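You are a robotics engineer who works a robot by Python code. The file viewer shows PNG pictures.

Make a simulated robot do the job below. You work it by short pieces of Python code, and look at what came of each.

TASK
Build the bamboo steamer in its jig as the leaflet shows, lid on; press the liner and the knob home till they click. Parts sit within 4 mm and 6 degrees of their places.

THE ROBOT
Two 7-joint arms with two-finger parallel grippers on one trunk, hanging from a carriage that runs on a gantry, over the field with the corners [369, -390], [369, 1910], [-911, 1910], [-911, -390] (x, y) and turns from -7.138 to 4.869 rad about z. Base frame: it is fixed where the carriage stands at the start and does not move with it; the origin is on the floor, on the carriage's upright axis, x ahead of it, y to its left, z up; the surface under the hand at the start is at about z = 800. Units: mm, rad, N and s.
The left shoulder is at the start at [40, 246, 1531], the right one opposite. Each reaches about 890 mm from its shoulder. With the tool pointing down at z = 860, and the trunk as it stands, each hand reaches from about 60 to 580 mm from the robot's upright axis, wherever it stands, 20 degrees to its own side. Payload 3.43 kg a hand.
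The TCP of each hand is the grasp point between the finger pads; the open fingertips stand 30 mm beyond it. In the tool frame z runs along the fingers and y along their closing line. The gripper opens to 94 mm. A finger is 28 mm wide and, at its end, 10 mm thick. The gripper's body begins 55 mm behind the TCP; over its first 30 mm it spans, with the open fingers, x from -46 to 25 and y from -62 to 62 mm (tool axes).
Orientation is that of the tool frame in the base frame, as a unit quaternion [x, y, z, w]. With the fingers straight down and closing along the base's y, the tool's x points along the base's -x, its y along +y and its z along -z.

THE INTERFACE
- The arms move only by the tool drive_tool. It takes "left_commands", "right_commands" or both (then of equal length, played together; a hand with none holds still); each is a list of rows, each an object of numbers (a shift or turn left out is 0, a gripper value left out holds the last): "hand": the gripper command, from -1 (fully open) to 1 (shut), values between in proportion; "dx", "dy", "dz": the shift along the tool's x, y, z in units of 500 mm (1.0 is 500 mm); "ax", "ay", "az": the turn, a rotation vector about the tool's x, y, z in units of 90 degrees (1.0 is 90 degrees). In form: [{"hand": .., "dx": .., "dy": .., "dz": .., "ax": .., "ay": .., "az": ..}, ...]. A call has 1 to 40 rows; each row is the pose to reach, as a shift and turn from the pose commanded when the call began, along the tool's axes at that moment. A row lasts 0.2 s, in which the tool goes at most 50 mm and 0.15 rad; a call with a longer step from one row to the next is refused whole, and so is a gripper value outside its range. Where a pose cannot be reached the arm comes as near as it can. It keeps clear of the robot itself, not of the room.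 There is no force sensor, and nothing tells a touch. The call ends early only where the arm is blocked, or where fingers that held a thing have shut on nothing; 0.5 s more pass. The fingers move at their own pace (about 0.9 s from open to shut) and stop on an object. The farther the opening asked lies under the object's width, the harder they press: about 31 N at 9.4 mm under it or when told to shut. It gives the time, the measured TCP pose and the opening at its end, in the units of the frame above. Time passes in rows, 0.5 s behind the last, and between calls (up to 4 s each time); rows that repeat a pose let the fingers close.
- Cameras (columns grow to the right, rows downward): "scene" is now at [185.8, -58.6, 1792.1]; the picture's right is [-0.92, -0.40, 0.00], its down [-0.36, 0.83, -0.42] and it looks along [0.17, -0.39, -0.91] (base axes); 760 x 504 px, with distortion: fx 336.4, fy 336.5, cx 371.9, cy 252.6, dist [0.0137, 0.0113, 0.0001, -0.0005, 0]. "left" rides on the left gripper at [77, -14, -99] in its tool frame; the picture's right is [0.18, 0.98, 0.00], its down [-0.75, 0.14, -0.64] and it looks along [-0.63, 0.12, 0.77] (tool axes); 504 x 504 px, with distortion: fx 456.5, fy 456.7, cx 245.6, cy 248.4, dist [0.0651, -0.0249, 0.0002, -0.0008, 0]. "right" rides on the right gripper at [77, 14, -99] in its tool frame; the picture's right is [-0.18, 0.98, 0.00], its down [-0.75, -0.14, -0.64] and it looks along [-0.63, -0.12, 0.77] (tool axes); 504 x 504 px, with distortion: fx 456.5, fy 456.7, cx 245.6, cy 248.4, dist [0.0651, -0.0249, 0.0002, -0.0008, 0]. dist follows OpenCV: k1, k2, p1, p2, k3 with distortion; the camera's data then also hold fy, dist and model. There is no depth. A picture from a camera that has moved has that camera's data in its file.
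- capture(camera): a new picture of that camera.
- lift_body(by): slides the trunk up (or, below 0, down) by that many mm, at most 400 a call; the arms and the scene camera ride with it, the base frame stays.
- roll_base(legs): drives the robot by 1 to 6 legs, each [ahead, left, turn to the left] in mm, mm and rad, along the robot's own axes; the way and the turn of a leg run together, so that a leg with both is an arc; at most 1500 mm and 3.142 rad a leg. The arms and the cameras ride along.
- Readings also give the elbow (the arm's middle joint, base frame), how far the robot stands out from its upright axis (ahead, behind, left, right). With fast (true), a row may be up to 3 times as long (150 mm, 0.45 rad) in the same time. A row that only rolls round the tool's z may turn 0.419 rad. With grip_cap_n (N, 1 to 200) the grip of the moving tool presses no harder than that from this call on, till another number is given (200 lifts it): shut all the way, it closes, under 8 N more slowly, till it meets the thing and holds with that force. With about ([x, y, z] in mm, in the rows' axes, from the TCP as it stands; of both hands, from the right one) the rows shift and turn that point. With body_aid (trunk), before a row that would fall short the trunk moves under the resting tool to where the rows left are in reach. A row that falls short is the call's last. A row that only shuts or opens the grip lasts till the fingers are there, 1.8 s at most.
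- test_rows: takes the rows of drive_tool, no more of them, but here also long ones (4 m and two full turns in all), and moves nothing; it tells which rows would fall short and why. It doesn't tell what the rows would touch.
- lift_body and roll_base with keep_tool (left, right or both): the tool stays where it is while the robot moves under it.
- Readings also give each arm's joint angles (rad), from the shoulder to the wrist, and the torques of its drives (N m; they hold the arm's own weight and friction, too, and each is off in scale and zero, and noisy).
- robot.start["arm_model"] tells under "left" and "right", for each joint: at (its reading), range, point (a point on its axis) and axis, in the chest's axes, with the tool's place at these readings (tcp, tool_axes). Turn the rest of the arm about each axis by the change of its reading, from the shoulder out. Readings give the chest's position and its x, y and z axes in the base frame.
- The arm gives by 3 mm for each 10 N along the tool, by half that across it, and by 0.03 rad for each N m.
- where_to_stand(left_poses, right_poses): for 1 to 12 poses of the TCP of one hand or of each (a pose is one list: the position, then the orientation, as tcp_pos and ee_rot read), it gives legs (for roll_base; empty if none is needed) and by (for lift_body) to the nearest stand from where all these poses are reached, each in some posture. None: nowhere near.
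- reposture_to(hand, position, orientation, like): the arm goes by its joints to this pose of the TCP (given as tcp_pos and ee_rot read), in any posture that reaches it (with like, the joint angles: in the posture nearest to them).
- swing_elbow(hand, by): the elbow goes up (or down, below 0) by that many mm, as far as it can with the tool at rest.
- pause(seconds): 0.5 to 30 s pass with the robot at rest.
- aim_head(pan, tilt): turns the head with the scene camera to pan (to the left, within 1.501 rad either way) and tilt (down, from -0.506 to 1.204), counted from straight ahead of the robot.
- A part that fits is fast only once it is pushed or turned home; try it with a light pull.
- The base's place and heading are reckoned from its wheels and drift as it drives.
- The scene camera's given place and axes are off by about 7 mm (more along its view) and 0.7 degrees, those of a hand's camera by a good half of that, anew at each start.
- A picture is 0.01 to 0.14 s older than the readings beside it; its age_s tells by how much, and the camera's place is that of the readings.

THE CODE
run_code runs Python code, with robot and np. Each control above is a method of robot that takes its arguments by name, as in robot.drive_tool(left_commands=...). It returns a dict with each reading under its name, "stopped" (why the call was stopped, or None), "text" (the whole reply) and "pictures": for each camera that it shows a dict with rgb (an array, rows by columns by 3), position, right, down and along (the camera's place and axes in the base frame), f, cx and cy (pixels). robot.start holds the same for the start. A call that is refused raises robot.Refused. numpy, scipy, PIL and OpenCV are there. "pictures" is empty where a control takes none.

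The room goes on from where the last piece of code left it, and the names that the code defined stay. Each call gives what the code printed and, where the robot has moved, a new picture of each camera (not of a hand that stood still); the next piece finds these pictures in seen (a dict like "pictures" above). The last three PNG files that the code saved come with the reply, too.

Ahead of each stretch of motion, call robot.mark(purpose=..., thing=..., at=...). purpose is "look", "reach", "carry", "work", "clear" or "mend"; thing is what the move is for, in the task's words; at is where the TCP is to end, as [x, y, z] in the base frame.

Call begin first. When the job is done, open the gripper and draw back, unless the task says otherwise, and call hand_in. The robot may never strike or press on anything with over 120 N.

Request:
begin()

```text
The code runs in /workdir/runs/start0.
t: 0.0
left_tcp_pos: [532.6, -39.0, 1165.2]
left_ee_rot: [0.0, 1.0, 0.0, 0.0]
left_width: 94.1
left_joint angles: [0.574, -0.25, -0.583, 1.272, 0.394, -1.906, 0.243]
left_joint torques: [12.66, -12.14, 0.37, 12.31, 0.11, 0.07, 0.11]
left_elbow: [238.5, 144.6, 1273.4]
right_tcp_pos: [333.5, -418.0, 1160.5]
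right_ee_rot: [0.0, 1.0, 0.001, 0.001]
right_width: 94.1
right_joint angles: [-0.747, 2.08, 0.087, 2.14, -0.771, -0.031, 2.347]
right_joint torques: [11.72, 9.55, 5.28, -0.47, -0.02, 0.11, 0.08]
right_elbow: [179.6, -541.0, 1633.9]
trunk travel left (down, up): [-684.0, 97.0]
robot x, y, heading: [-3.3, -0.4, 0.003]
stands out: [580.0, 94.0, 316.0, 624.0]
chest position: [-0.1, -0.0, 1529.9]
chest axes: [[1.0, 0.0, 0.0], [0.0, 1.0, 0.0], [0.0, 0.0, 1.0]]
head pan, tilt: [-1.157, 1.136]
at 0 s; pictures: scene, right, left
```

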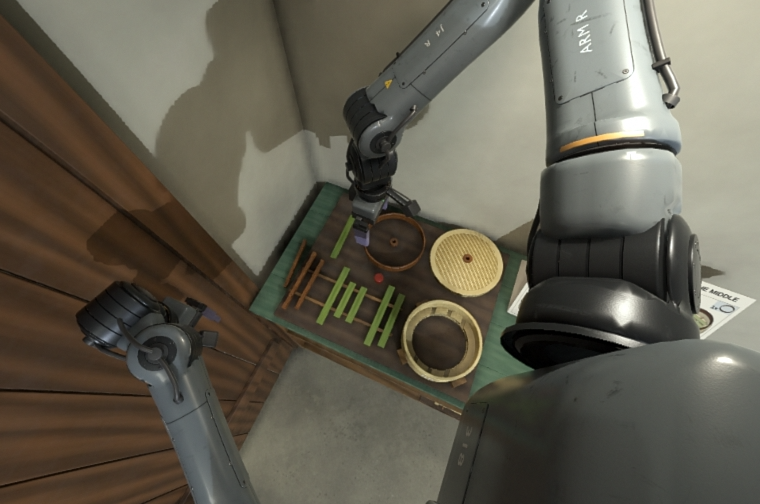

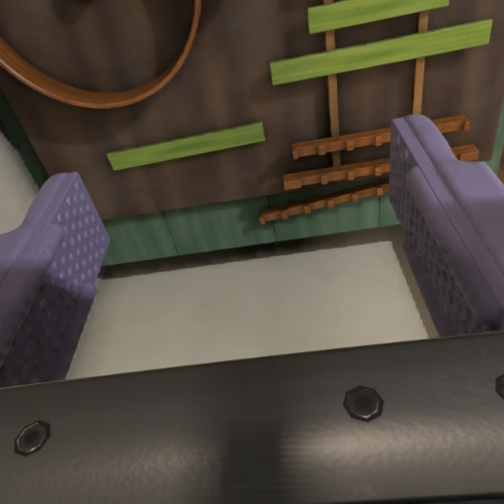

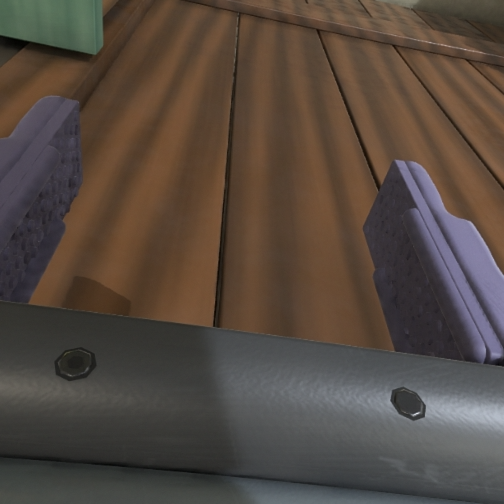

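```python
import json, cv2
from PIL import Image
s=robot.start
print(s.keys())
for k,v in s.items():
    if k not in('pictures',): print(k, v)
for c,p in s['pictures'].items():
    print(c,{k:v for k,v in p.items() if k!='rgb'})
im=s['pictures']['scene']['rgb']
Image.fromarray(im[170:430,240:540]).resize((1200,1040),Image.LANCZOS).save('a.png')
Image.fromarray(im[240:360,660:760]).resize((800,960),Image.LANCZOS).save('b.png')
```

```text
dict_keys(['stopped', 'text', 't', 'left_tcp_pos', 'left_ee_rot', 'left_width', 'left_joint angles', 'left_joint torques', 'left_elbow', 'right_tcp_pos', 'right_ee_rot', 'right_width', 'right_joint angles', 'right_joint torques', 'right_elbow', 'trunk travel left (down, up)', 'robot x, y, heading', 'stands out', 'chest position', 'chest axes', 'head pan, tilt', 'pictures', 'arm_model'])
stopped None
text t: 0.0
left_tcp_pos: [532.6, -39.0, 1165.2]
left_ee_rot: [0.0, 1.0, 0.0, 0.0]
left_width: 94.1
left_joint angles: [0.574, -0.25, -0.583, 1.272, 0.394, -1.906, 0.243]
left_joint torques: [12.66, -12.14, 0.37, 12.31, 0.11, 0.07, 0.11]
left_elbow: [238.5, 144.6, 1273.4]
right_tcp_pos: [333.5, -418.0, 1160.5]
right_ee_rot: [0.0, 1.0, 0.001, 0.001]
right_width: 94.1
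right_joint angles: [-0.747, 2.08, 0.087, 2.14, -0.771, -0.031, 2.347]
right_joint torques: [11.72, 9.55, 5.28, -0.47, -0.02, 0.11, 0.08]
right_elbow: [179.6, -541.0, 1633.9]
trunk travel left (down, up): [-684.0, 97.0]
robot x, y, heading: [-3.3, -0.4, 0.003]
stands out: [580.0, 94.0, 316.0, 624.0]
chest position: [-0.1, -0.0, 1529.9]
chest axes: [[1.0, 0.0, 0.0], [0.0, 1.0, 0.0], [0.0, 0.0, 1.0]]
head pan, tilt: [-1.157, 1.136]
t 0.0
left_tcp_pos [532.6, -39.0, 1165.2]
left_ee_rot [0.0, 1.0, 0.0, 0.0]
left_width 94.1
left_joint angles [0.574, -0.25, -0.583, 1.272, 0.394, -1.906, 0.243]
left_joint torques [12.66, -12.14, 0.37, 12.31, 0.11, 0.07, 0.11]
left_elbow [238.5, 144.6, 1273.4]
right_tcp_pos [333.5, -418.0, 1160.5]
right_ee_rot [0.0, 1.0, 0.001, 0.001]
right_width 94.1
right_joint angles [-0.747, 2.08, 0.087, 2.14, -0.771, -0.031, 2.347]
right_joint torques [11.72, 9.55, 5.28, -0.47, -0.02, 0.11, 0.08]
right_elbow [179.6, -541.0, 1633.9]
trunk travel left (down, up) [-684.0, 97.0]
robot x, y, heading [-3.3, -0.4, 0.003]
stands out [580.0, 94.0, 316.0, 624.0]
chest position [-0.1, -0.0, 1529.9]
chest axes [[1.0, 0.0, 0.0], [0.0, 1.0, 0.0], [0.0, 0.0, 1.0]]
head pan, tilt [-1.157, 1.136]
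arm_model {'left': {'at': [0.57509, -0.24923, -0.58311, 1.27322, 0.39462, -1.9066, 0.2426], 'range': [[-1.15192, 2.96706], [-0.40143, 2.56563], [-2.56563, 2.56563], [0.03491, 2.51327], [-1.46608, 1.46608], [-2.00713, 2.00713], [-3.00197, 3.00197]], 'point': [[40.0, 173.2, 0.0], [40.0, 246.2, 0.0], [93.6, 221.1, -82.6], [238.2, 145.9, -257.8], [461.5, -21.4, -201.1], [533.1, -39.1, -175.3], [533.1, -39.1, -230.3]], 'axis': [[0.0, -1.0, 0.0], [0.8392, 0.0, 0.5438], [-0.527, 0.2466, 0.8133], [-0.5741, -0.8089, -0.1267], [-0.3201, 0.0792, 0.9441], [-0.2401, -0.9707, 0.0], [-0.0003, 0.0001, 1.0]], 'slides': [False, False, False, False, False, False, False], 'tcp': [533.2, -39.1, -365.3], 'tool_axes': [[-1.0, 0.0, -0.0003], [0.0, 1.0, -0.0001], [0.0003, -0.0001, -1.0]]}, 'right': {'at': [-0.74718, 2.08131, 0.08744, 2.13925, -0.77109, -0.03211, 2.34782], 'range': [[-1.15192, 2.96706], [-0.40143, 2.56563], [-2.56563, 2.56563], [0.03491, 2.51327], [-1.46608, 1.46608], [-2.00713, 2.00713], [-3.00197, 3.00197]], 'point': [[40.0, -173.2, 0.0], [40.0, -246.2, 0.0], [73.8, -334.9, 36.5], [177.0, -540.4, 102.0], [335.0, -419.6, -101.8], [333.2, -417.8, -179.9], [333.2, -417.8, -234.9]], 'axis': [[0.0, -1.0, 0.0], [-0.7336, 0.0, 0.6796], [0.3321, -0.8725, 0.3584], [0.5267, 0.4868, 0.6969], [0.7011, -0.7124, -0.0323], [0.7127, 0.7014, 0.0005], [0.0003, 0.0004, -1.0]], 'slides': [False, False, False, False, False, False, False], 'tcp': [333.3, -417.7, -369.9], 'tool_axes': [[-1.0, -0.0005, -0.0003], [-0.0005, 1.0, 0.0004], [0.0003, 0.0004, -1.0]]}}
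scene {'position': array([ 185.8,  -58.6, 1792.1]), 'right': array([-0.9155, -0.4023,  0.    ]), 'down': array([-0.3647,  0.8301, -0.4218]), 'along': array([ 0.1697, -0.3861, -0.9067]), 'f': 336.4, 'cx': 371.9, 'cy': 252.6, 'fy': 336.5, 'dist': array([ 0.0137,  0.0113,  0.0001, -0.0005,  0.    ]), 'model': 'radial', 'age_s': 0.032}
right {'position': array([ 256.2, -404.1, 1260.4]), 'right': array([ 0.1848,  0.9828, -0.    ]), 'down': array([ 0.7532, -0.1417,  0.6424]), 'along': array([ 0.6313, -0.1188, -0.7664]), 'f': 456.5, 'cx': 245.6, 'cy': 248.4, 'fy': 456.7, 'dist': array([ 0.0651, -0.0249,  0.0002, -0.0008,  0.    ]), 'model': 'radial', 'age_s': 0.019}
left {'position': array([ 456.6,  -54.5, 1264.5]), 'right': array([-1.860e-01,  9.825e-01, -1.000e-04]), 'down': array([0.7535, 0.1428, 0.6418]), 'along': array([ 0.6306,  0.1193, -0.7668]), 'f': 456.5, 'cx': 245.6, 'cy': 248.4, 'fy': 456.7, 'dist': array([ 0.0651, -0.0249,  0.0002, -0.0008,  0.    ]), 'model': 'radial', 'age_s': 0.021}
at 0 s; pictures: a.png, b.png
```

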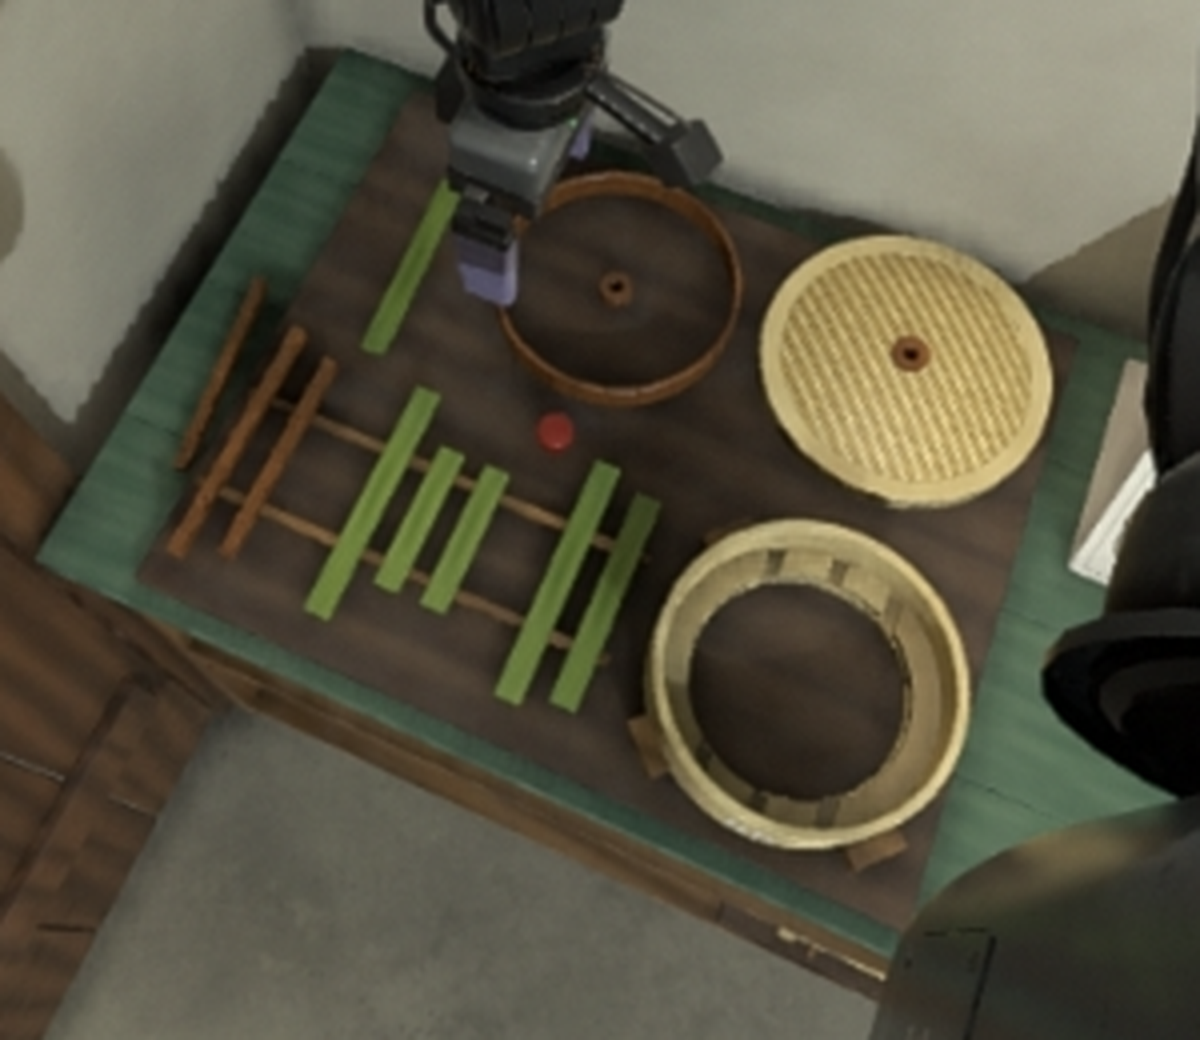

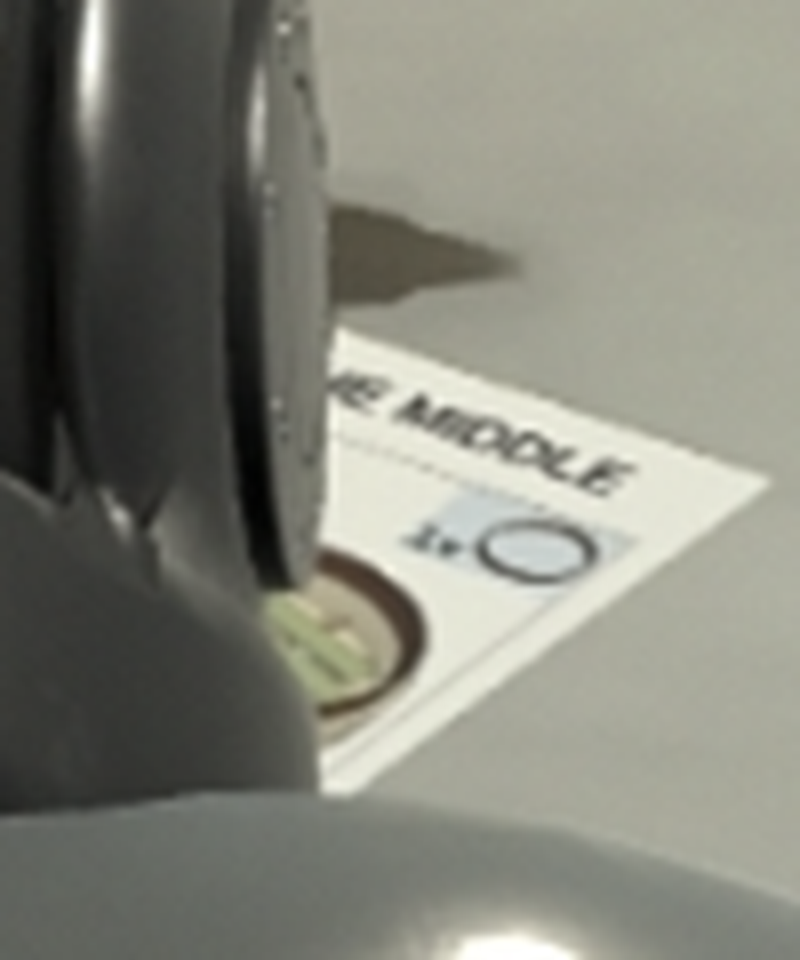

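```python
from scipy.spatial.transform import Rotation as Rot
np.set_printoptions(precision=1,suppress=True,linewidth=150)
def Kmat(p): return np.array([[p['f'],0,p['cx']],[0,p.get('fy',p['f']),p['cy']],[0,0,1.]])
def Rcam(p): return np.stack([p['right'],p['down'],p['along']],1)
def ray(p,uv):
    uv=np.array(uv,float).reshape(-1,1,2)
    n=cv2.undistortPoints(uv,Kmat(p),np.array(p['dist'],float)).reshape(-1,2)
    d=np.c_[n,np.ones(len(n))]@Rcam(p).T
    return d/np.linalg.norm(d,axis=1,keepdims=True)
def onz(p,uv,z):
    d=ray(p,uv);o=np.array(p['position'],float)
    t=(z-o[2])/d[:,2]
    r=o+d*t[:,None]
    return r[0] if len(r)==1 else r
def proj(p,X):
    X=np.array(X,float).reshape(-1,3)
    c=(X-p['position'])@Rcam(p)
    uv,_=cv2.projectPoints(c.reshape(-1,1,3),np.zeros(3),np.zeros(3),Kmat(p),np.array(p['dist'],float))
    return uv.reshape(-1,2)
def tri(obs):
    A=np.zeros((3,3));b=np.zeros(3);L=[]
    for p,uv in obs:
        d=ray(p,uv)[0];o=np.array(p['position'],float);M=np.eye(3)-np.outer(d,d);A+=M;b+=M@o;L.append((M,o))
    X=np.linalg.solve(A,b)
    return X,[round(float(np.linalg.norm(M@(X-o))),1) for M,o in L]
def crop(p,x0,y0,x1,y1,s,name):
    im=p['rgb'] if isinstance(p,dict) else p
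    Image.fromarray(im[y0:y1,x0:x1]).resize((int((x1-x0)*s),int((y1-y0)*s)),Image.BICUBIC).save(name)
S0=robot.start['pictures']['scene'];R0=robot.start['pictures']['right'];L0=robot.start['pictures']['left']
def a2(u,v): return (240+(u+.5)/4-.5,170+(v+.5)/4-.5)
for n,uv in dict(c1=(40,555),c2=(345,50),c3=(895,955),knob=(555,432),liner=(617,288),lid=(910,353),ring=(800,690),leaf1=(1070,567),leaf2=(1130,360),slat=(375,350),bar=(180,467)).items():
    print(n,onz(S0,a2(*uv),800))
print(tri([(S0,a2(375,350)),(R0,(264,134))]))
print(tri([(S0,a2(430,392)),(R0,(272,73))]))
print(tri([(S0,a2(317,613)),(R0,(491,33))]))
print(tri([(S0,a2(258,282)),(R0,(261,217))]))
print(onz(S0,[(297,347),(237,440),(258,503)],0))
print(onz(R0,[(105,265),(400,225)],800))
```

```text
c1 [ 634.1 -163.4  800. ]
c2 [ 635.7 -670.5  800. ]
c3 [ -36.1 -160.   800. ]
knob [ 318.  -409.8  800. ]
liner [ 321.1 -546.9  800. ]
lid [  82.6 -587.5  800. ]
ring [  77.4 -298.6  800. ]
leaf1 [ -78.3 -466.3  800. ]
leaf2 [ -80.5 -652.5  800. ]
slat [ 479.  -416.2  800. ]
bar [ 572.9 -266.3  800. ]
(array([ 487.7, -425.5,  778.9]), [2.8, 2.8])
(array([ 426.9, -408.4,  777.3]), [1.0, 1.0])
(array([ 420.3, -206.6,  806.5]), [1.0, 1.0])
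(array([ 612.1, -448.5,  764.1]), [3.0, 3.0])
[[ 659.6 -171.2    0. ]
 [ 708.   305.8    0. ]
 [ 491.5  467.6    0. ]]
[[ 629.1 -667.1  800. ]
 [ 633.6 -278.1  800. ]]
at 0 s; pictures: none, as the robot has not moved
```

```python
o=S0['position']
n1=np.cross(*ray(S0,[a2(1070,567),a2(1150,455)]))
n2=np.cross(*ray(S0,[(756,300),(703,339)]))
d=np.cross(n1,n2);d/=np.linalg.norm(d);print(d*100)
d2=np.cross(n2,[1,0,0]);d2/=np.linalg.norm(d2);print(d2*100)
P=onz(S0,a2(1070,567),800)
for dd in(d,d2):
    n=np.cross(dd,[1,0,0]);r=ray(S0,(756,300))[0]
    t=(P-o)@n/(r@n);print(o+t*r)
print(onz(S0,[a2(1030,285),a2(700,185),a2(310,50),a2(75,420)],800))
help(robot.roll_base)
```

```text
[ -4.9 -53.7  84.2]
[  0.  -48.6  87.4]
[-510.6 -618.9 1039.5]
[-496.7 -607.7 1054.5]
[[  10.2 -686.4  800. ]
 [ 293.3 -667.   800. ]
 [ 664.4 -657.8  800. ]
 [ 668.1 -267.2  800. ]]
Help on function call in module __main__:

call(**given)
at 0 s; pictures: none, as the robot has not moved
```

```python
def show(r):
    for k in ('stopped','t','left_tcp_pos','left_ee_rot','left_width','left_joint angles','left_joint torques','left_elbow','right_tcp_pos','right_ee_rot','right_width','right_elbow','robot x, y, heading','stands out','chest position'):
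        print(k,r.get(k))
robot.mark(purpose="reach",thing="the table with the steamer parts and leaflet",at=[21,-516,1165])
r=robot.roll_base(legs=[[35,60,-1.574]])
print(r['text'])
r=robot.aim_head(pan=0,tilt=1.15)
show(r)
```

```text
t: 4.3
left_tcp_pos: [13.2, -517.5, 1166.3]
left_ee_rot: [0.712, 0.702, 0.0, 0.001]
left_width: 94.1
left_joint angles: [0.576, -0.25, -0.583, 1.274, 0.394, -1.906, 0.243]
left_joint torques: [12.79, -11.83, 0.21, 12.61, -0.01, -0.08, -0.1]
left_elbow: [205.0, -222.7, 1273.0]
right_tcp_pos: [-361.7, -313.3, 1160.8]
right_ee_rot: [0.712, 0.702, -0.001, 0.001]
right_width: 94.1
right_joint angles: [-0.747, 2.08, 0.087, 2.14, -0.771, -0.033, 2.347]
right_joint torques: [11.32, 9.94, 5.55, -0.6, -0.08, 0.22, 0.1]
right_elbow: [-482.4, -154.1, 1634.5]
trunk travel left (down, up): [-684.0, 97.0]
robot x, y, heading: [59.4, 15.7, -1.584]
stands out: [580.0, 94.0, 316.0, 624.0]
chest position: [60.5, 15.2, 1530.3]
chest axes: [[-0.0137, -0.9999, 0.0002], [0.9999, -0.0137, -0.0002], [0.0002, 0.0002, 1.0]]
head pan, tilt: [-1.157, 1.136]
stopped None
t 6.1
left_tcp_pos [13.3, -517.2, 1166.1]
left_ee_rot [0.712, 0.702, 0.0, 0.001]
left_width 94.1
left_joint angles [0.574, -0.25, -0.583, 1.272, 0.394, -1.906, 0.243]
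left_joint torques [13.34, -12.24, 0.7, 12.6, 0.14, 0.04, 0.05]
left_elbow [205.0, -222.7, 1273.0]
right_tcp_pos [-361.5, -312.9, 1160.6]
right_ee_rot [0.712, 0.702, 0.0, 0.0]
right_width 94.1
right_elbow [-482.4, -154.1, 1634.5]
robot x, y, heading [59.5, 15.7, -1.584]
stands out [580.0, 94.0, 316.0, 624.0]
chest position [60.7, 15.4, 1530.3]
at 6 s; pictures: scene, right, left
```

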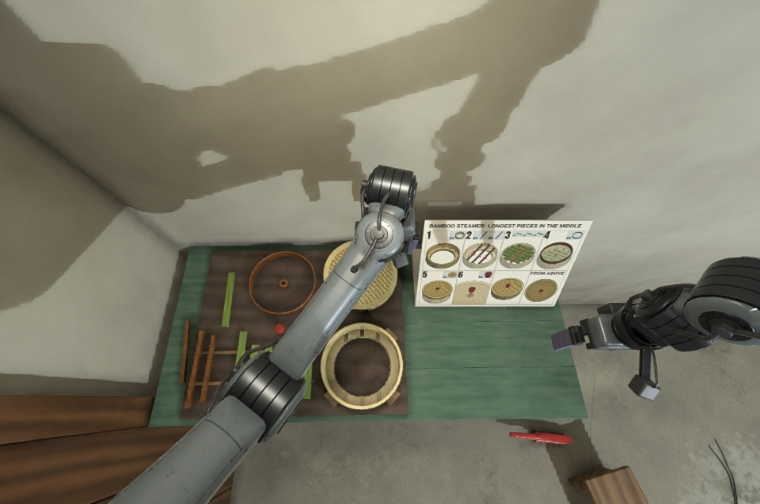

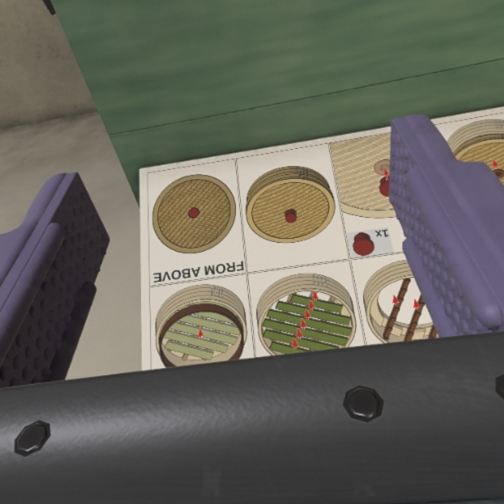

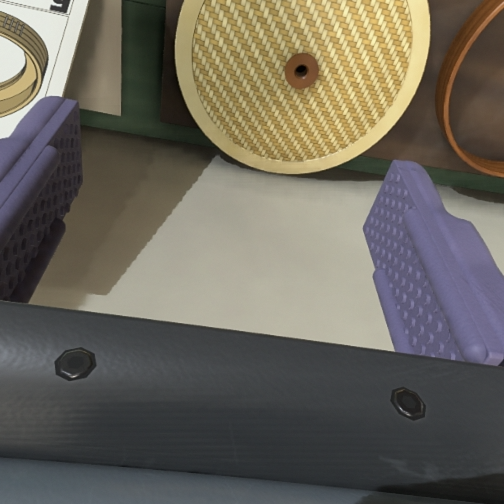

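```python
def cap(c,n=4):
    ps=[robot.capture(camera=c)['pictures'][c] for i in range(n)]
    p=dict(ps[-1]);p['rgb']=np.clip(np.mean([q['rgb'].astype(float) for q in ps],0)+.5,0,255).astype(np.uint8)
    return p
S1=cap('scene',6);R1=cap('right');L1=cap('left')
print({k:v for k,v in S1.items() if k!='rgb'})
crop(S1,410,212,600,312,8,'a.png')
Image.fromarray(R1['rgb'][110:380,130:504][::-1,::-1]).resize((374*4,270*4),Image.BICUBIC).save('b.png')
crop(S1,160,230,420,430,5,'c.png')
```

```text
{'position': array([  56.9, -207.8, 1791.1]), 'right': array([-1.,  0.,  0.]), 'down': array([ 0. ,  0.9, -0.4]), 'along': array([-0. , -0.4, -0.9]), 'f': 336.4, 'cx': 371.9, 'cy': 252.6, 'fy': 336.5, 'dist': array([ 0.,  0.,  0., -0.,  0.]), 'model': 'radial', 'age_s': 0.045}
at 6 s; pictures: a.png, b.png, c.png
```

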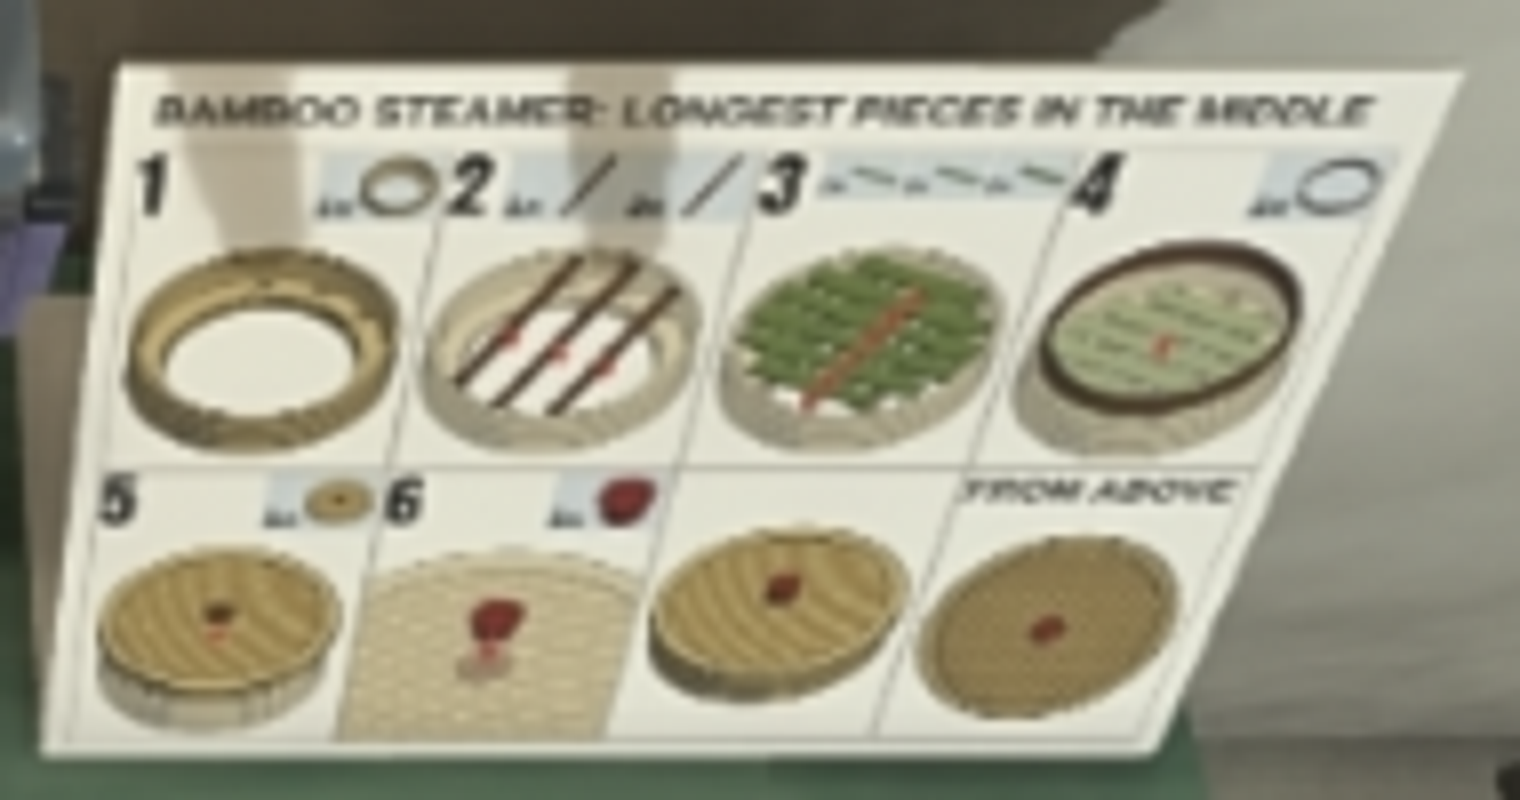

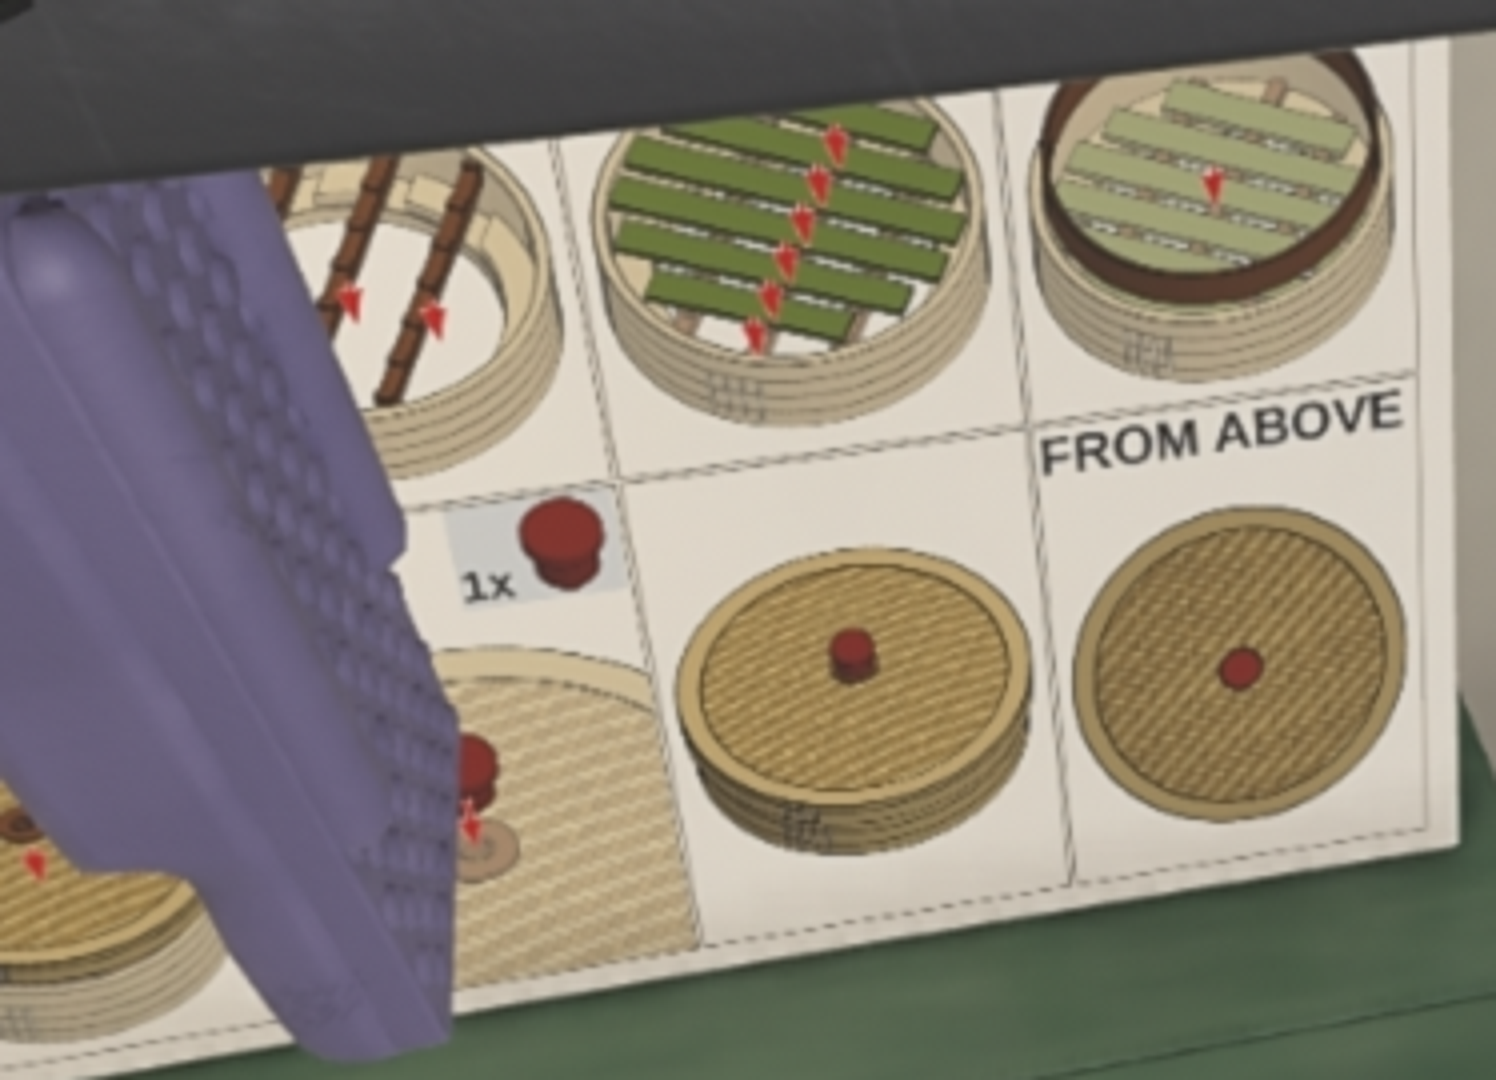

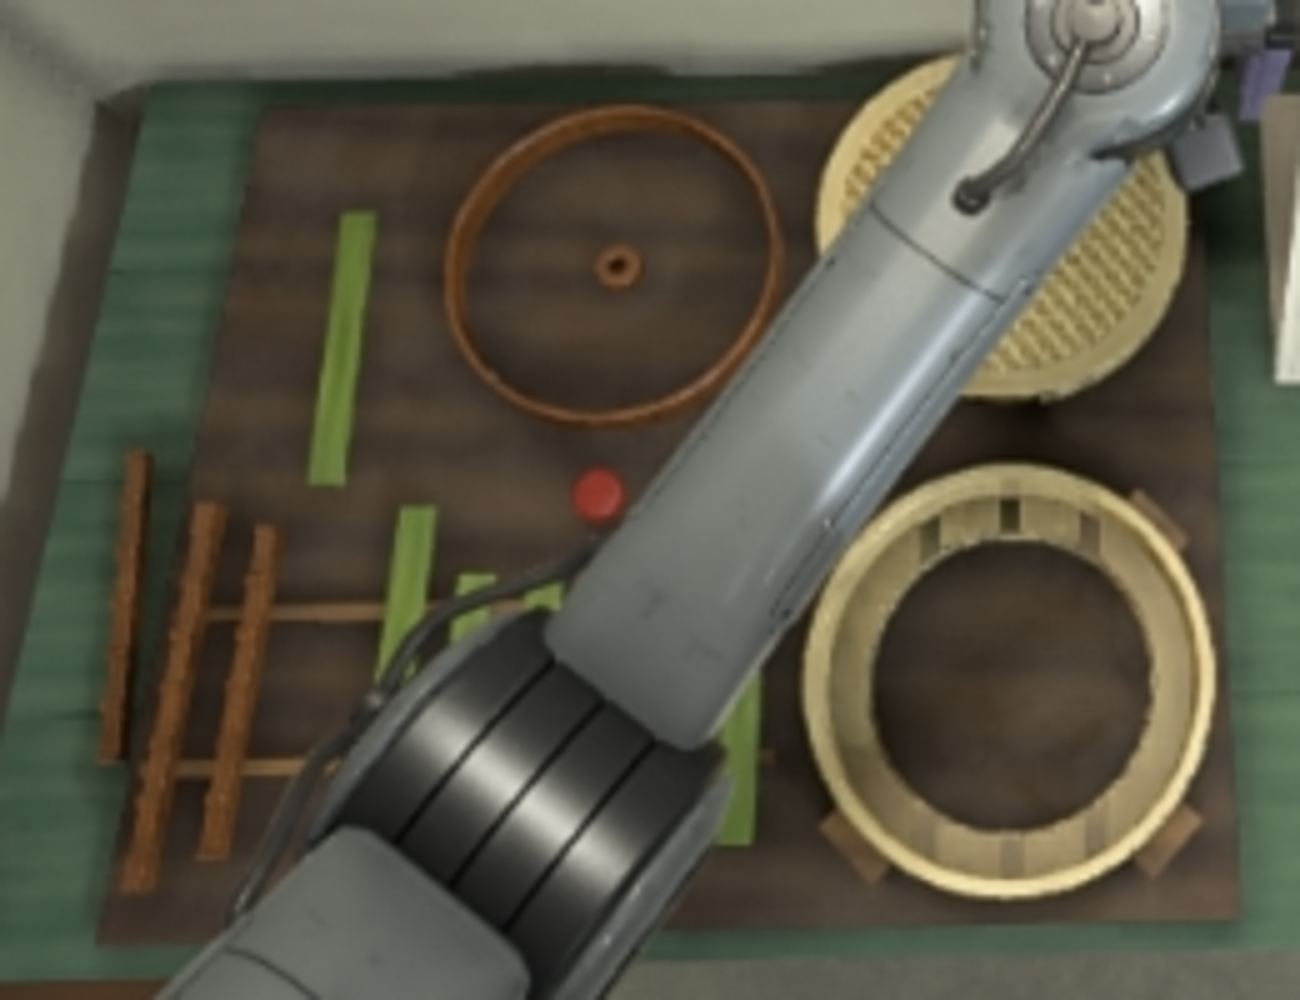

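```python
def ortho(p,x0,x1,y0,y1,z,s=3,grid=None,name=None):
    # view from above as the robot sees it: image right=-x, image down=+y
    xs=np.arange(x1,x0,-1/s);ys=np.arange(y0,y1,1/s)
    X,Y=np.meshgrid(xs,ys)
    P=np.stack([X,Y,np.full_like(X,z)],-1).reshape(-1,3)
    c=(P-p['position'])@Rcam(p);x=c[:,0]/c[:,2];y=c[:,1]/c[:,2];r2=x*x+y*y
    k1,k2,p1,p2,k3=p['dist'];f=1+k1*r2+k2*r2*r2
    u=(x*f+2*p1*x*y+p2*(r2+2*x*x))*p['f']+p['cx'];v=(y*f+p1*(r2+2*y*y)+2*p2*x*y)*p['fy']+p['cy']
    bad=(c[:,2]<=0)|(r2>2.2);u[bad]=-9
    im=cv2.remap(p['rgb'],u.reshape(X.shape).astype(np.float32),v.reshape(X.shape).astype(np.float32),cv2.INTER_CUBIC)
    if grid:
        ov=im.copy()
        for gx in np.arange(np.ceil(x0/grid)*grid,x1,grid):
            u=int(round((x1-gx)*s));cv2.line(ov,(u,0),(u,im.shape[0]),(0,255,255),1)
        for gy in np.arange(np.ceil(y0/grid)*grid,y1,grid):
            v=int(round((gy-y0)*s));cv2.line(ov,(0,v),(im.shape[1],v),(0,255,255),1)
        im=cv2.addWeighted(im,.7,ov,.3,0)
        for gx in np.arange(np.ceil(x0/grid)*grid,x1,grid):
            cv2.putText(im,str(int(gx)),(int((x1-gx)*s)+2,12),0,.42,(255,255,255),1,cv2.LINE_AA)
        for gy in np.arange(np.ceil(y0/grid)*grid,y1,grid):
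            cv2.putText(im,str(int(gy)),(2,int((gy-y0)*s)-2),0,.42,(255,255,255),1,cv2.LINE_AA)
    if name: Image.fromarray(im).save(name)
    return im
crop(R0,240,90,504,240,6,'a.png')
crop(L1,160,0,504,190,4,'b.png')
ortho(S1,-60,660,-680,-150,800,2,50,'c.png');
```

```text
at 6 s; pictures: a.png, b.png, c.png
```

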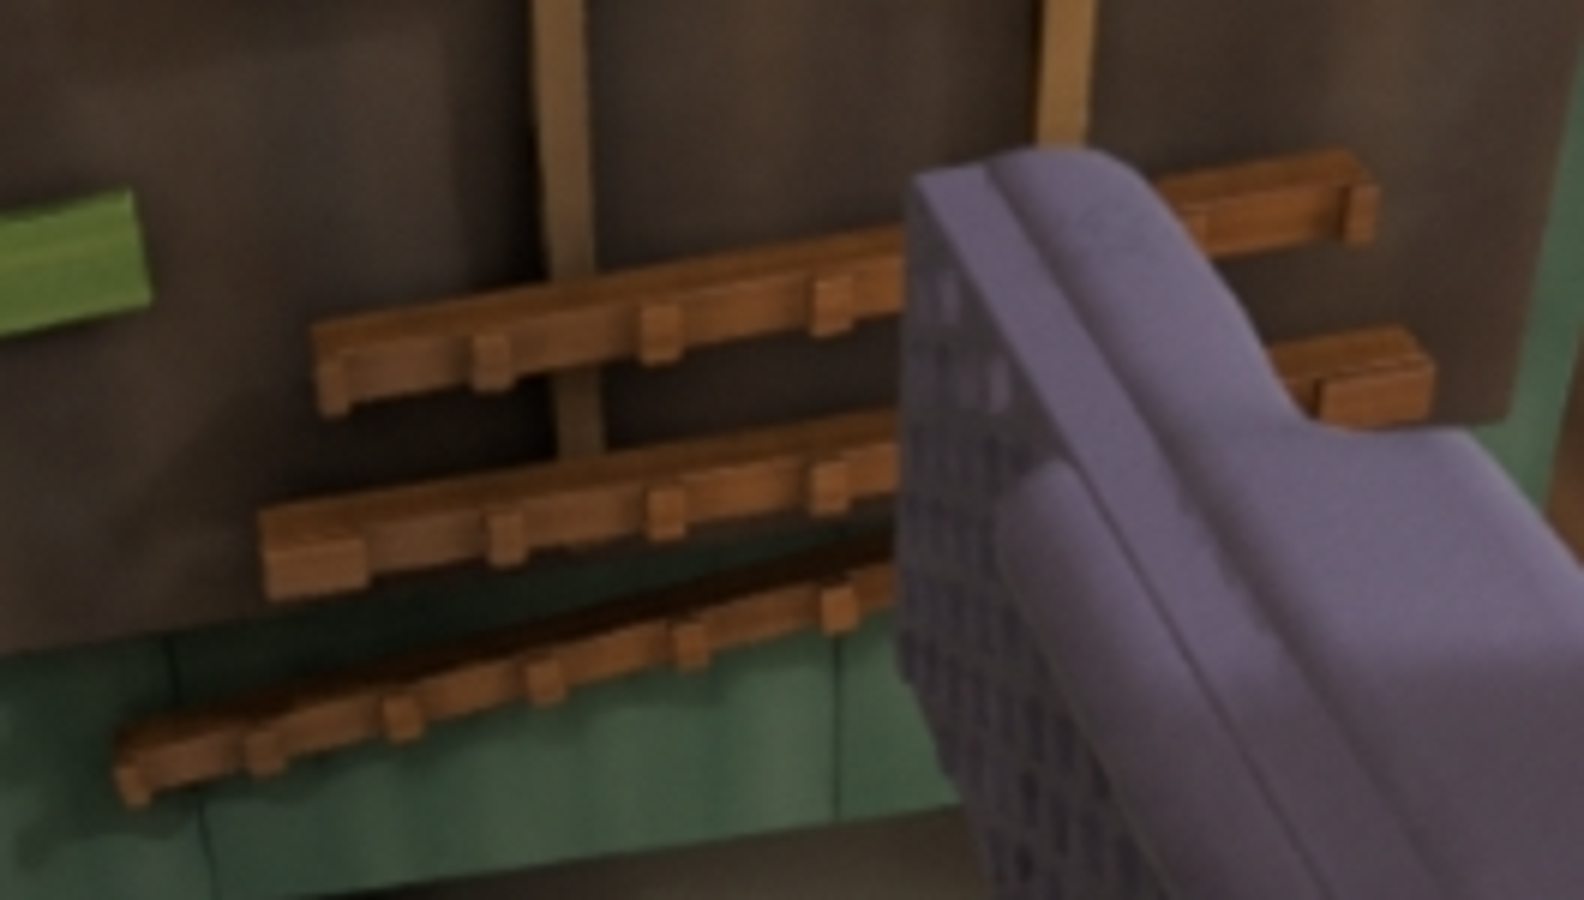

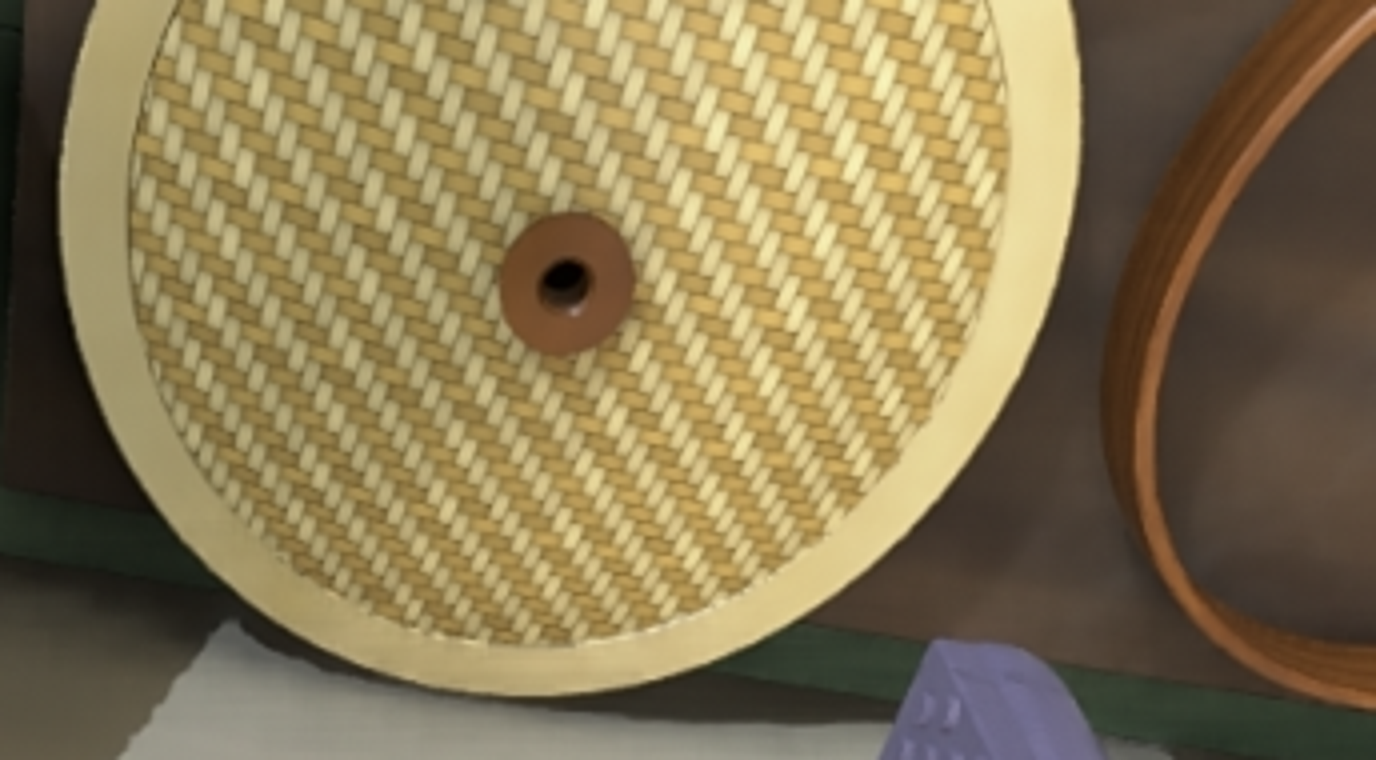

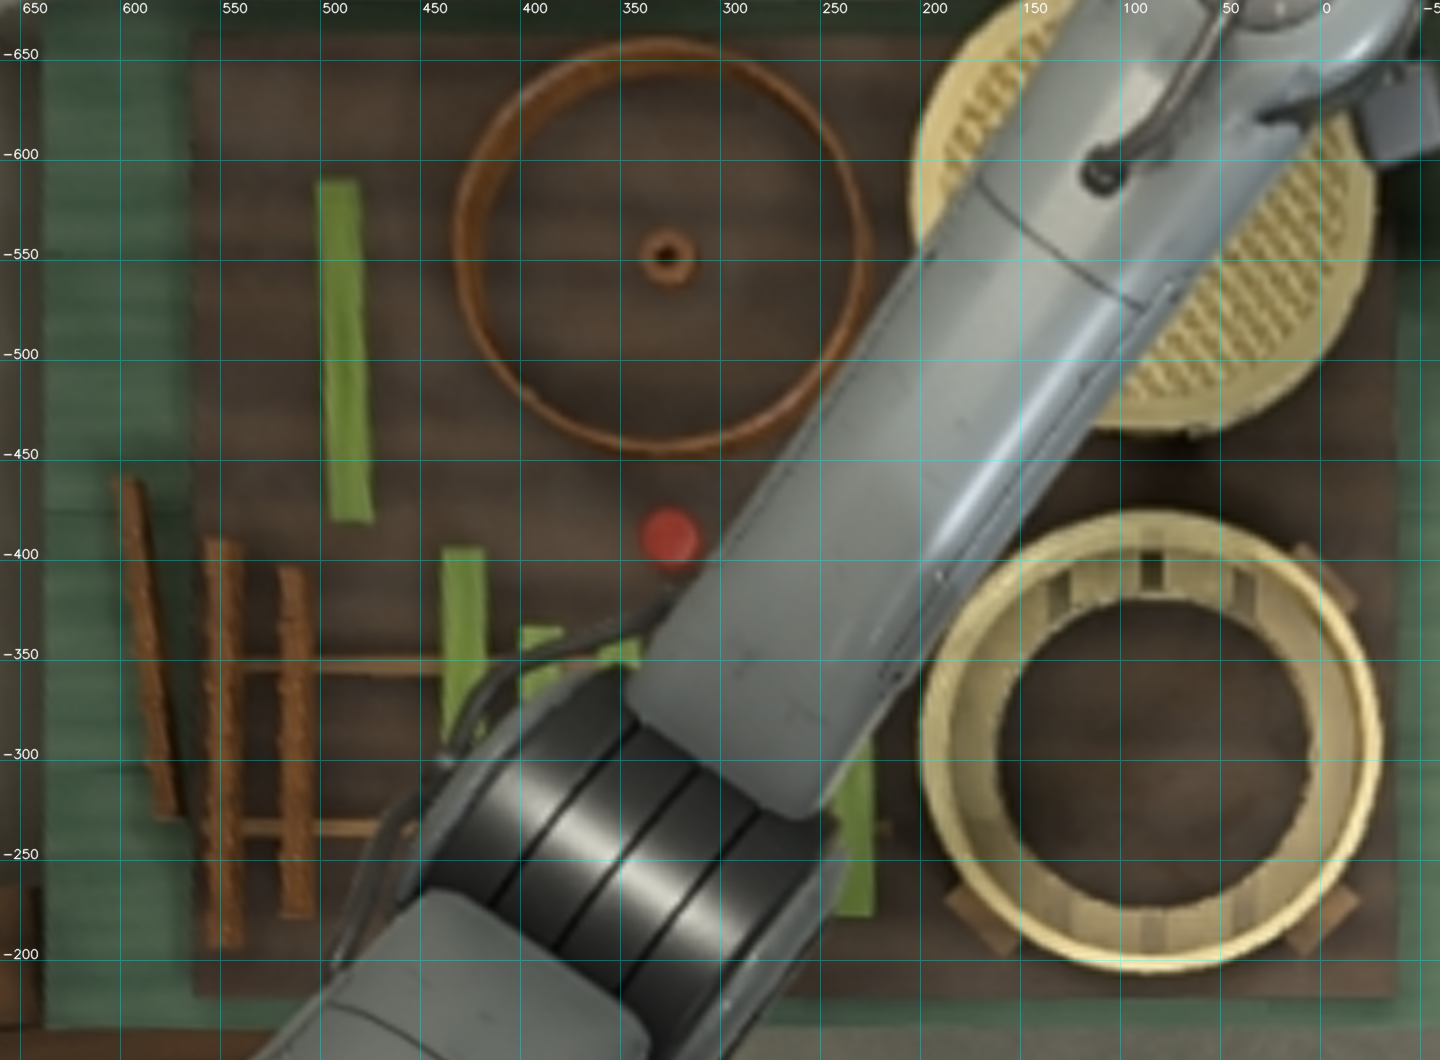

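```python
def un(x0,y0,s): return lambda u,v:(x0+(u+.5)/s-.5,y0+(v+.5)/s-.5)
print('lid boss',tri([(S0,a2(910,353)),(L1,un(160,0,4)(566,286))]))
from scipy.spatial.transform import Slerp
def Rdown(psi,pitch=0,roll=0):
    # psi: heading of tool x (camera side), deg; pitch about tool y, roll about tool x
    a=np.radians(psi);x=np.array([np.cos(a),np.sin(a),0]);z=np.array([0,0,-1.])
    return Rot.from_matrix(np.stack([x,np.cross(z,x),z],1))*Rot.from_euler('YX',[pitch,roll],degrees=True)
last=robot.capture(camera='scene')
print(last.keys())
if 'left_tcp_pos' not in last: last=r
cmd={}
def sync(h):
    cmd[h]=[np.array(last[h+'_tcp_pos'],float),Rot.from_quat(last[h+'_ee_rot']),cmd[h][2] if h in cmd else 94.]
sync('left');sync('right')
def w2h(w): return float(np.clip(1-2*w/94.,-1,1))
def plan(h,wps,acc=22):
    # wps: dicts p,R,w,v(mm/row),r(blend)
    P=[cmd[h][0]];Rs=[cmd[h][1]];W=[cmd[h][2]];V=[];B=[0]
    for q in wps:
        P.append(np.array(q.get('p',P[-1]),float));Rs.append(q.get('R',Rs[-1]));W.append(q.get('w',W[-1]));V.append(q.get('v',45));B.append(q.get('r',40))
    n=len(wps)
    Ls=[max(np.linalg.norm(P[i+1]-P[i]),(Rs[i].inv()*Rs[i+1]).magnitude()*320,1e-3) for i in range(n)]
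    S=np.r_[0,np.cumsum(Ls)];s=np.linspace(0,S[-1],max(int(S[-1]*2),20))
    Q=[Rs[0].as_quat()]
    for R_ in Rs[1:]:
        q=R_.as_quat();Q.append(q if q@Q[-1]>0 else -q)
    A=np.c_[np.array(P),np.array(Q),W]
    def lin(t):
        t=np.atleast_1d(np.clip(t,0,S[-1]))
        o=np.stack([np.interp(t,S,A[:,k]) for k in range(8)],1)
        q=Slerp(S,Rot.from_quat(Q))(t).as_quat();q*=np.sign((q*o[:,3:7]).sum(1))[:,None];o[:,3:7]=q
        return o
    X=lin(s)
    for i in range(1,n):
        b=min(B[i],Ls[i-1]*(.5 if i>1 else .9),Ls[i]*(.5 if i<n-1 else .9))
        if b<=0: continue
        m=abs(s-S[i])<b;t=((s[m]-S[i]+b)/(2*b))[:,None]
        X[m]=(1-t)**2*lin(S[i]-b)+2*t*(1-t)*A[i]+t*t*lin(S[i]+b)
    v=np.array(V,float)[np.clip(np.searchsorted(S,s,side='right')-1,0,n-1)];ds=s[1]-s[0]
    v[0]=min(v[0],3);v[-1]=min(v[-1],2)
    for i in range(1,len(s)): v[i]=min(v[i],np.sqrt(v[i-1]**2+2*acc*ds))
    for i in range(len(s)-2,-1,-1): v[i]=min(v[i],np.sqrt(v[i+1]**2+2*acc*ds))
    T=np.r_[0,np.cumsum(2*ds/(v[1:]+v[:-1]))];N=int(np.ceil(T[-1]))
    tt=np.linspace(0,T[-1],N+1)[1:]
    Y=np.stack([np.interp(tt,T,X[:,k]) for k in range(8)],1)
    return [(y[:3],Rot.from_quat(y[3:7]),y[7]) for y in Y]
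def torows(h,poses):
    p0,R0_,w0=cmd[h];rows=[];wl=w0
    for i,(p,R_,w) in enumerate(poses):
        d=R0_.inv().apply(p-p0)/500;a=(R0_.inv()*R_).as_rotvec()/(np.pi/2)
        row=dict(dx=float(d[0]),dy=float(d[1]),dz=float(d[2]),ax=float(a[0]),ay=float(a[1]),az=float(a[2]))
        if abs(w-wl)>1e-6:
            wf=poses[-1][2]
            if abs(w-wf)<6: w=wf
            if abs(w-wl)>=5 or (w==wf and w!=wl): row['hand']=w2h(w);wl=w
        rows.append(row)
    return rows
LOG=[]
def brief(h='left'):
    R_=Rot.from_quat(last[h+'_ee_rot']);M=R_.as_matrix()
    print('t',last['t'],'stop',last['stopped'],'tcp',last[h+'_tcp_pos'],'cmd',cmd[h][0],'psi %.2f'%np.degrees(np.arctan2(M[1,0],M[0,0])),'z',np.round(M[:,2],3).tolist(),'w',last[h+'_width'],'\n  elbow',last[h+'_elbow'],'q',last[h+'_joint angles'],'tau',last[h+'_joint torques'],'chest',last['chest position'])
def go(wps,h='left',test=False,**kw):
    global last
    poses=plan(h,wps);rows=torows(h,poses)
    if test:
        print(len(rows),robot.test_rows(**{h+'_commands':rows})['text']);return
    last=robot.drive_tool(**{h+'_commands':rows},**kw);LOG.append({k:v for k,v in last.items() if k!='pictures'})
    cmd[h]=list(poses[-1])
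    if last['stopped']: print(last['text']);sync(h)
    brief(h)
def grip(w,h='left',**kw):
    global last
    last=robot.drive_tool(**{h+'_commands':[{'hand':w2h(w)}]},**kw);cmd[h][2]=w;brief(h)
def pose(p,R_): return [float(x) for x in p]+[float(x) for x in R_.as_quat()]
print(robot.where_to_stand(left_poses=[pose([590,-355,820],Rdown(90)),pose([488,-505,820],Rdown(90)),pose([85,-305,840],Rdown(90)),pose([85,-305,840],Rdown(0)),pose([85,-570,870],Rdown(90)),pose([235,-305,830],Rdown(90))])['text'])
go([dict(p=[60,-430,1166],R=Rdown(90))],test=True)
```

```text
lid boss (array([  82. , -588.4,  797.3]), [0.6, 0.6])
dict_keys(['stopped', 'text', 'taken', 'pictures'])
legs: [[75.0, 0.0, 0.0]]
by: -200.0
5 left hand would fall short: row 4, 5 (row 4: joint 6 at its end (1 is at the shoulder); short by 19.0 mm and 0.0 rad; another posture of the arm reaches the last pose; with body_aid the robot looks for a place from which the rows are in reach)
at 6 s; pictures: scene
```

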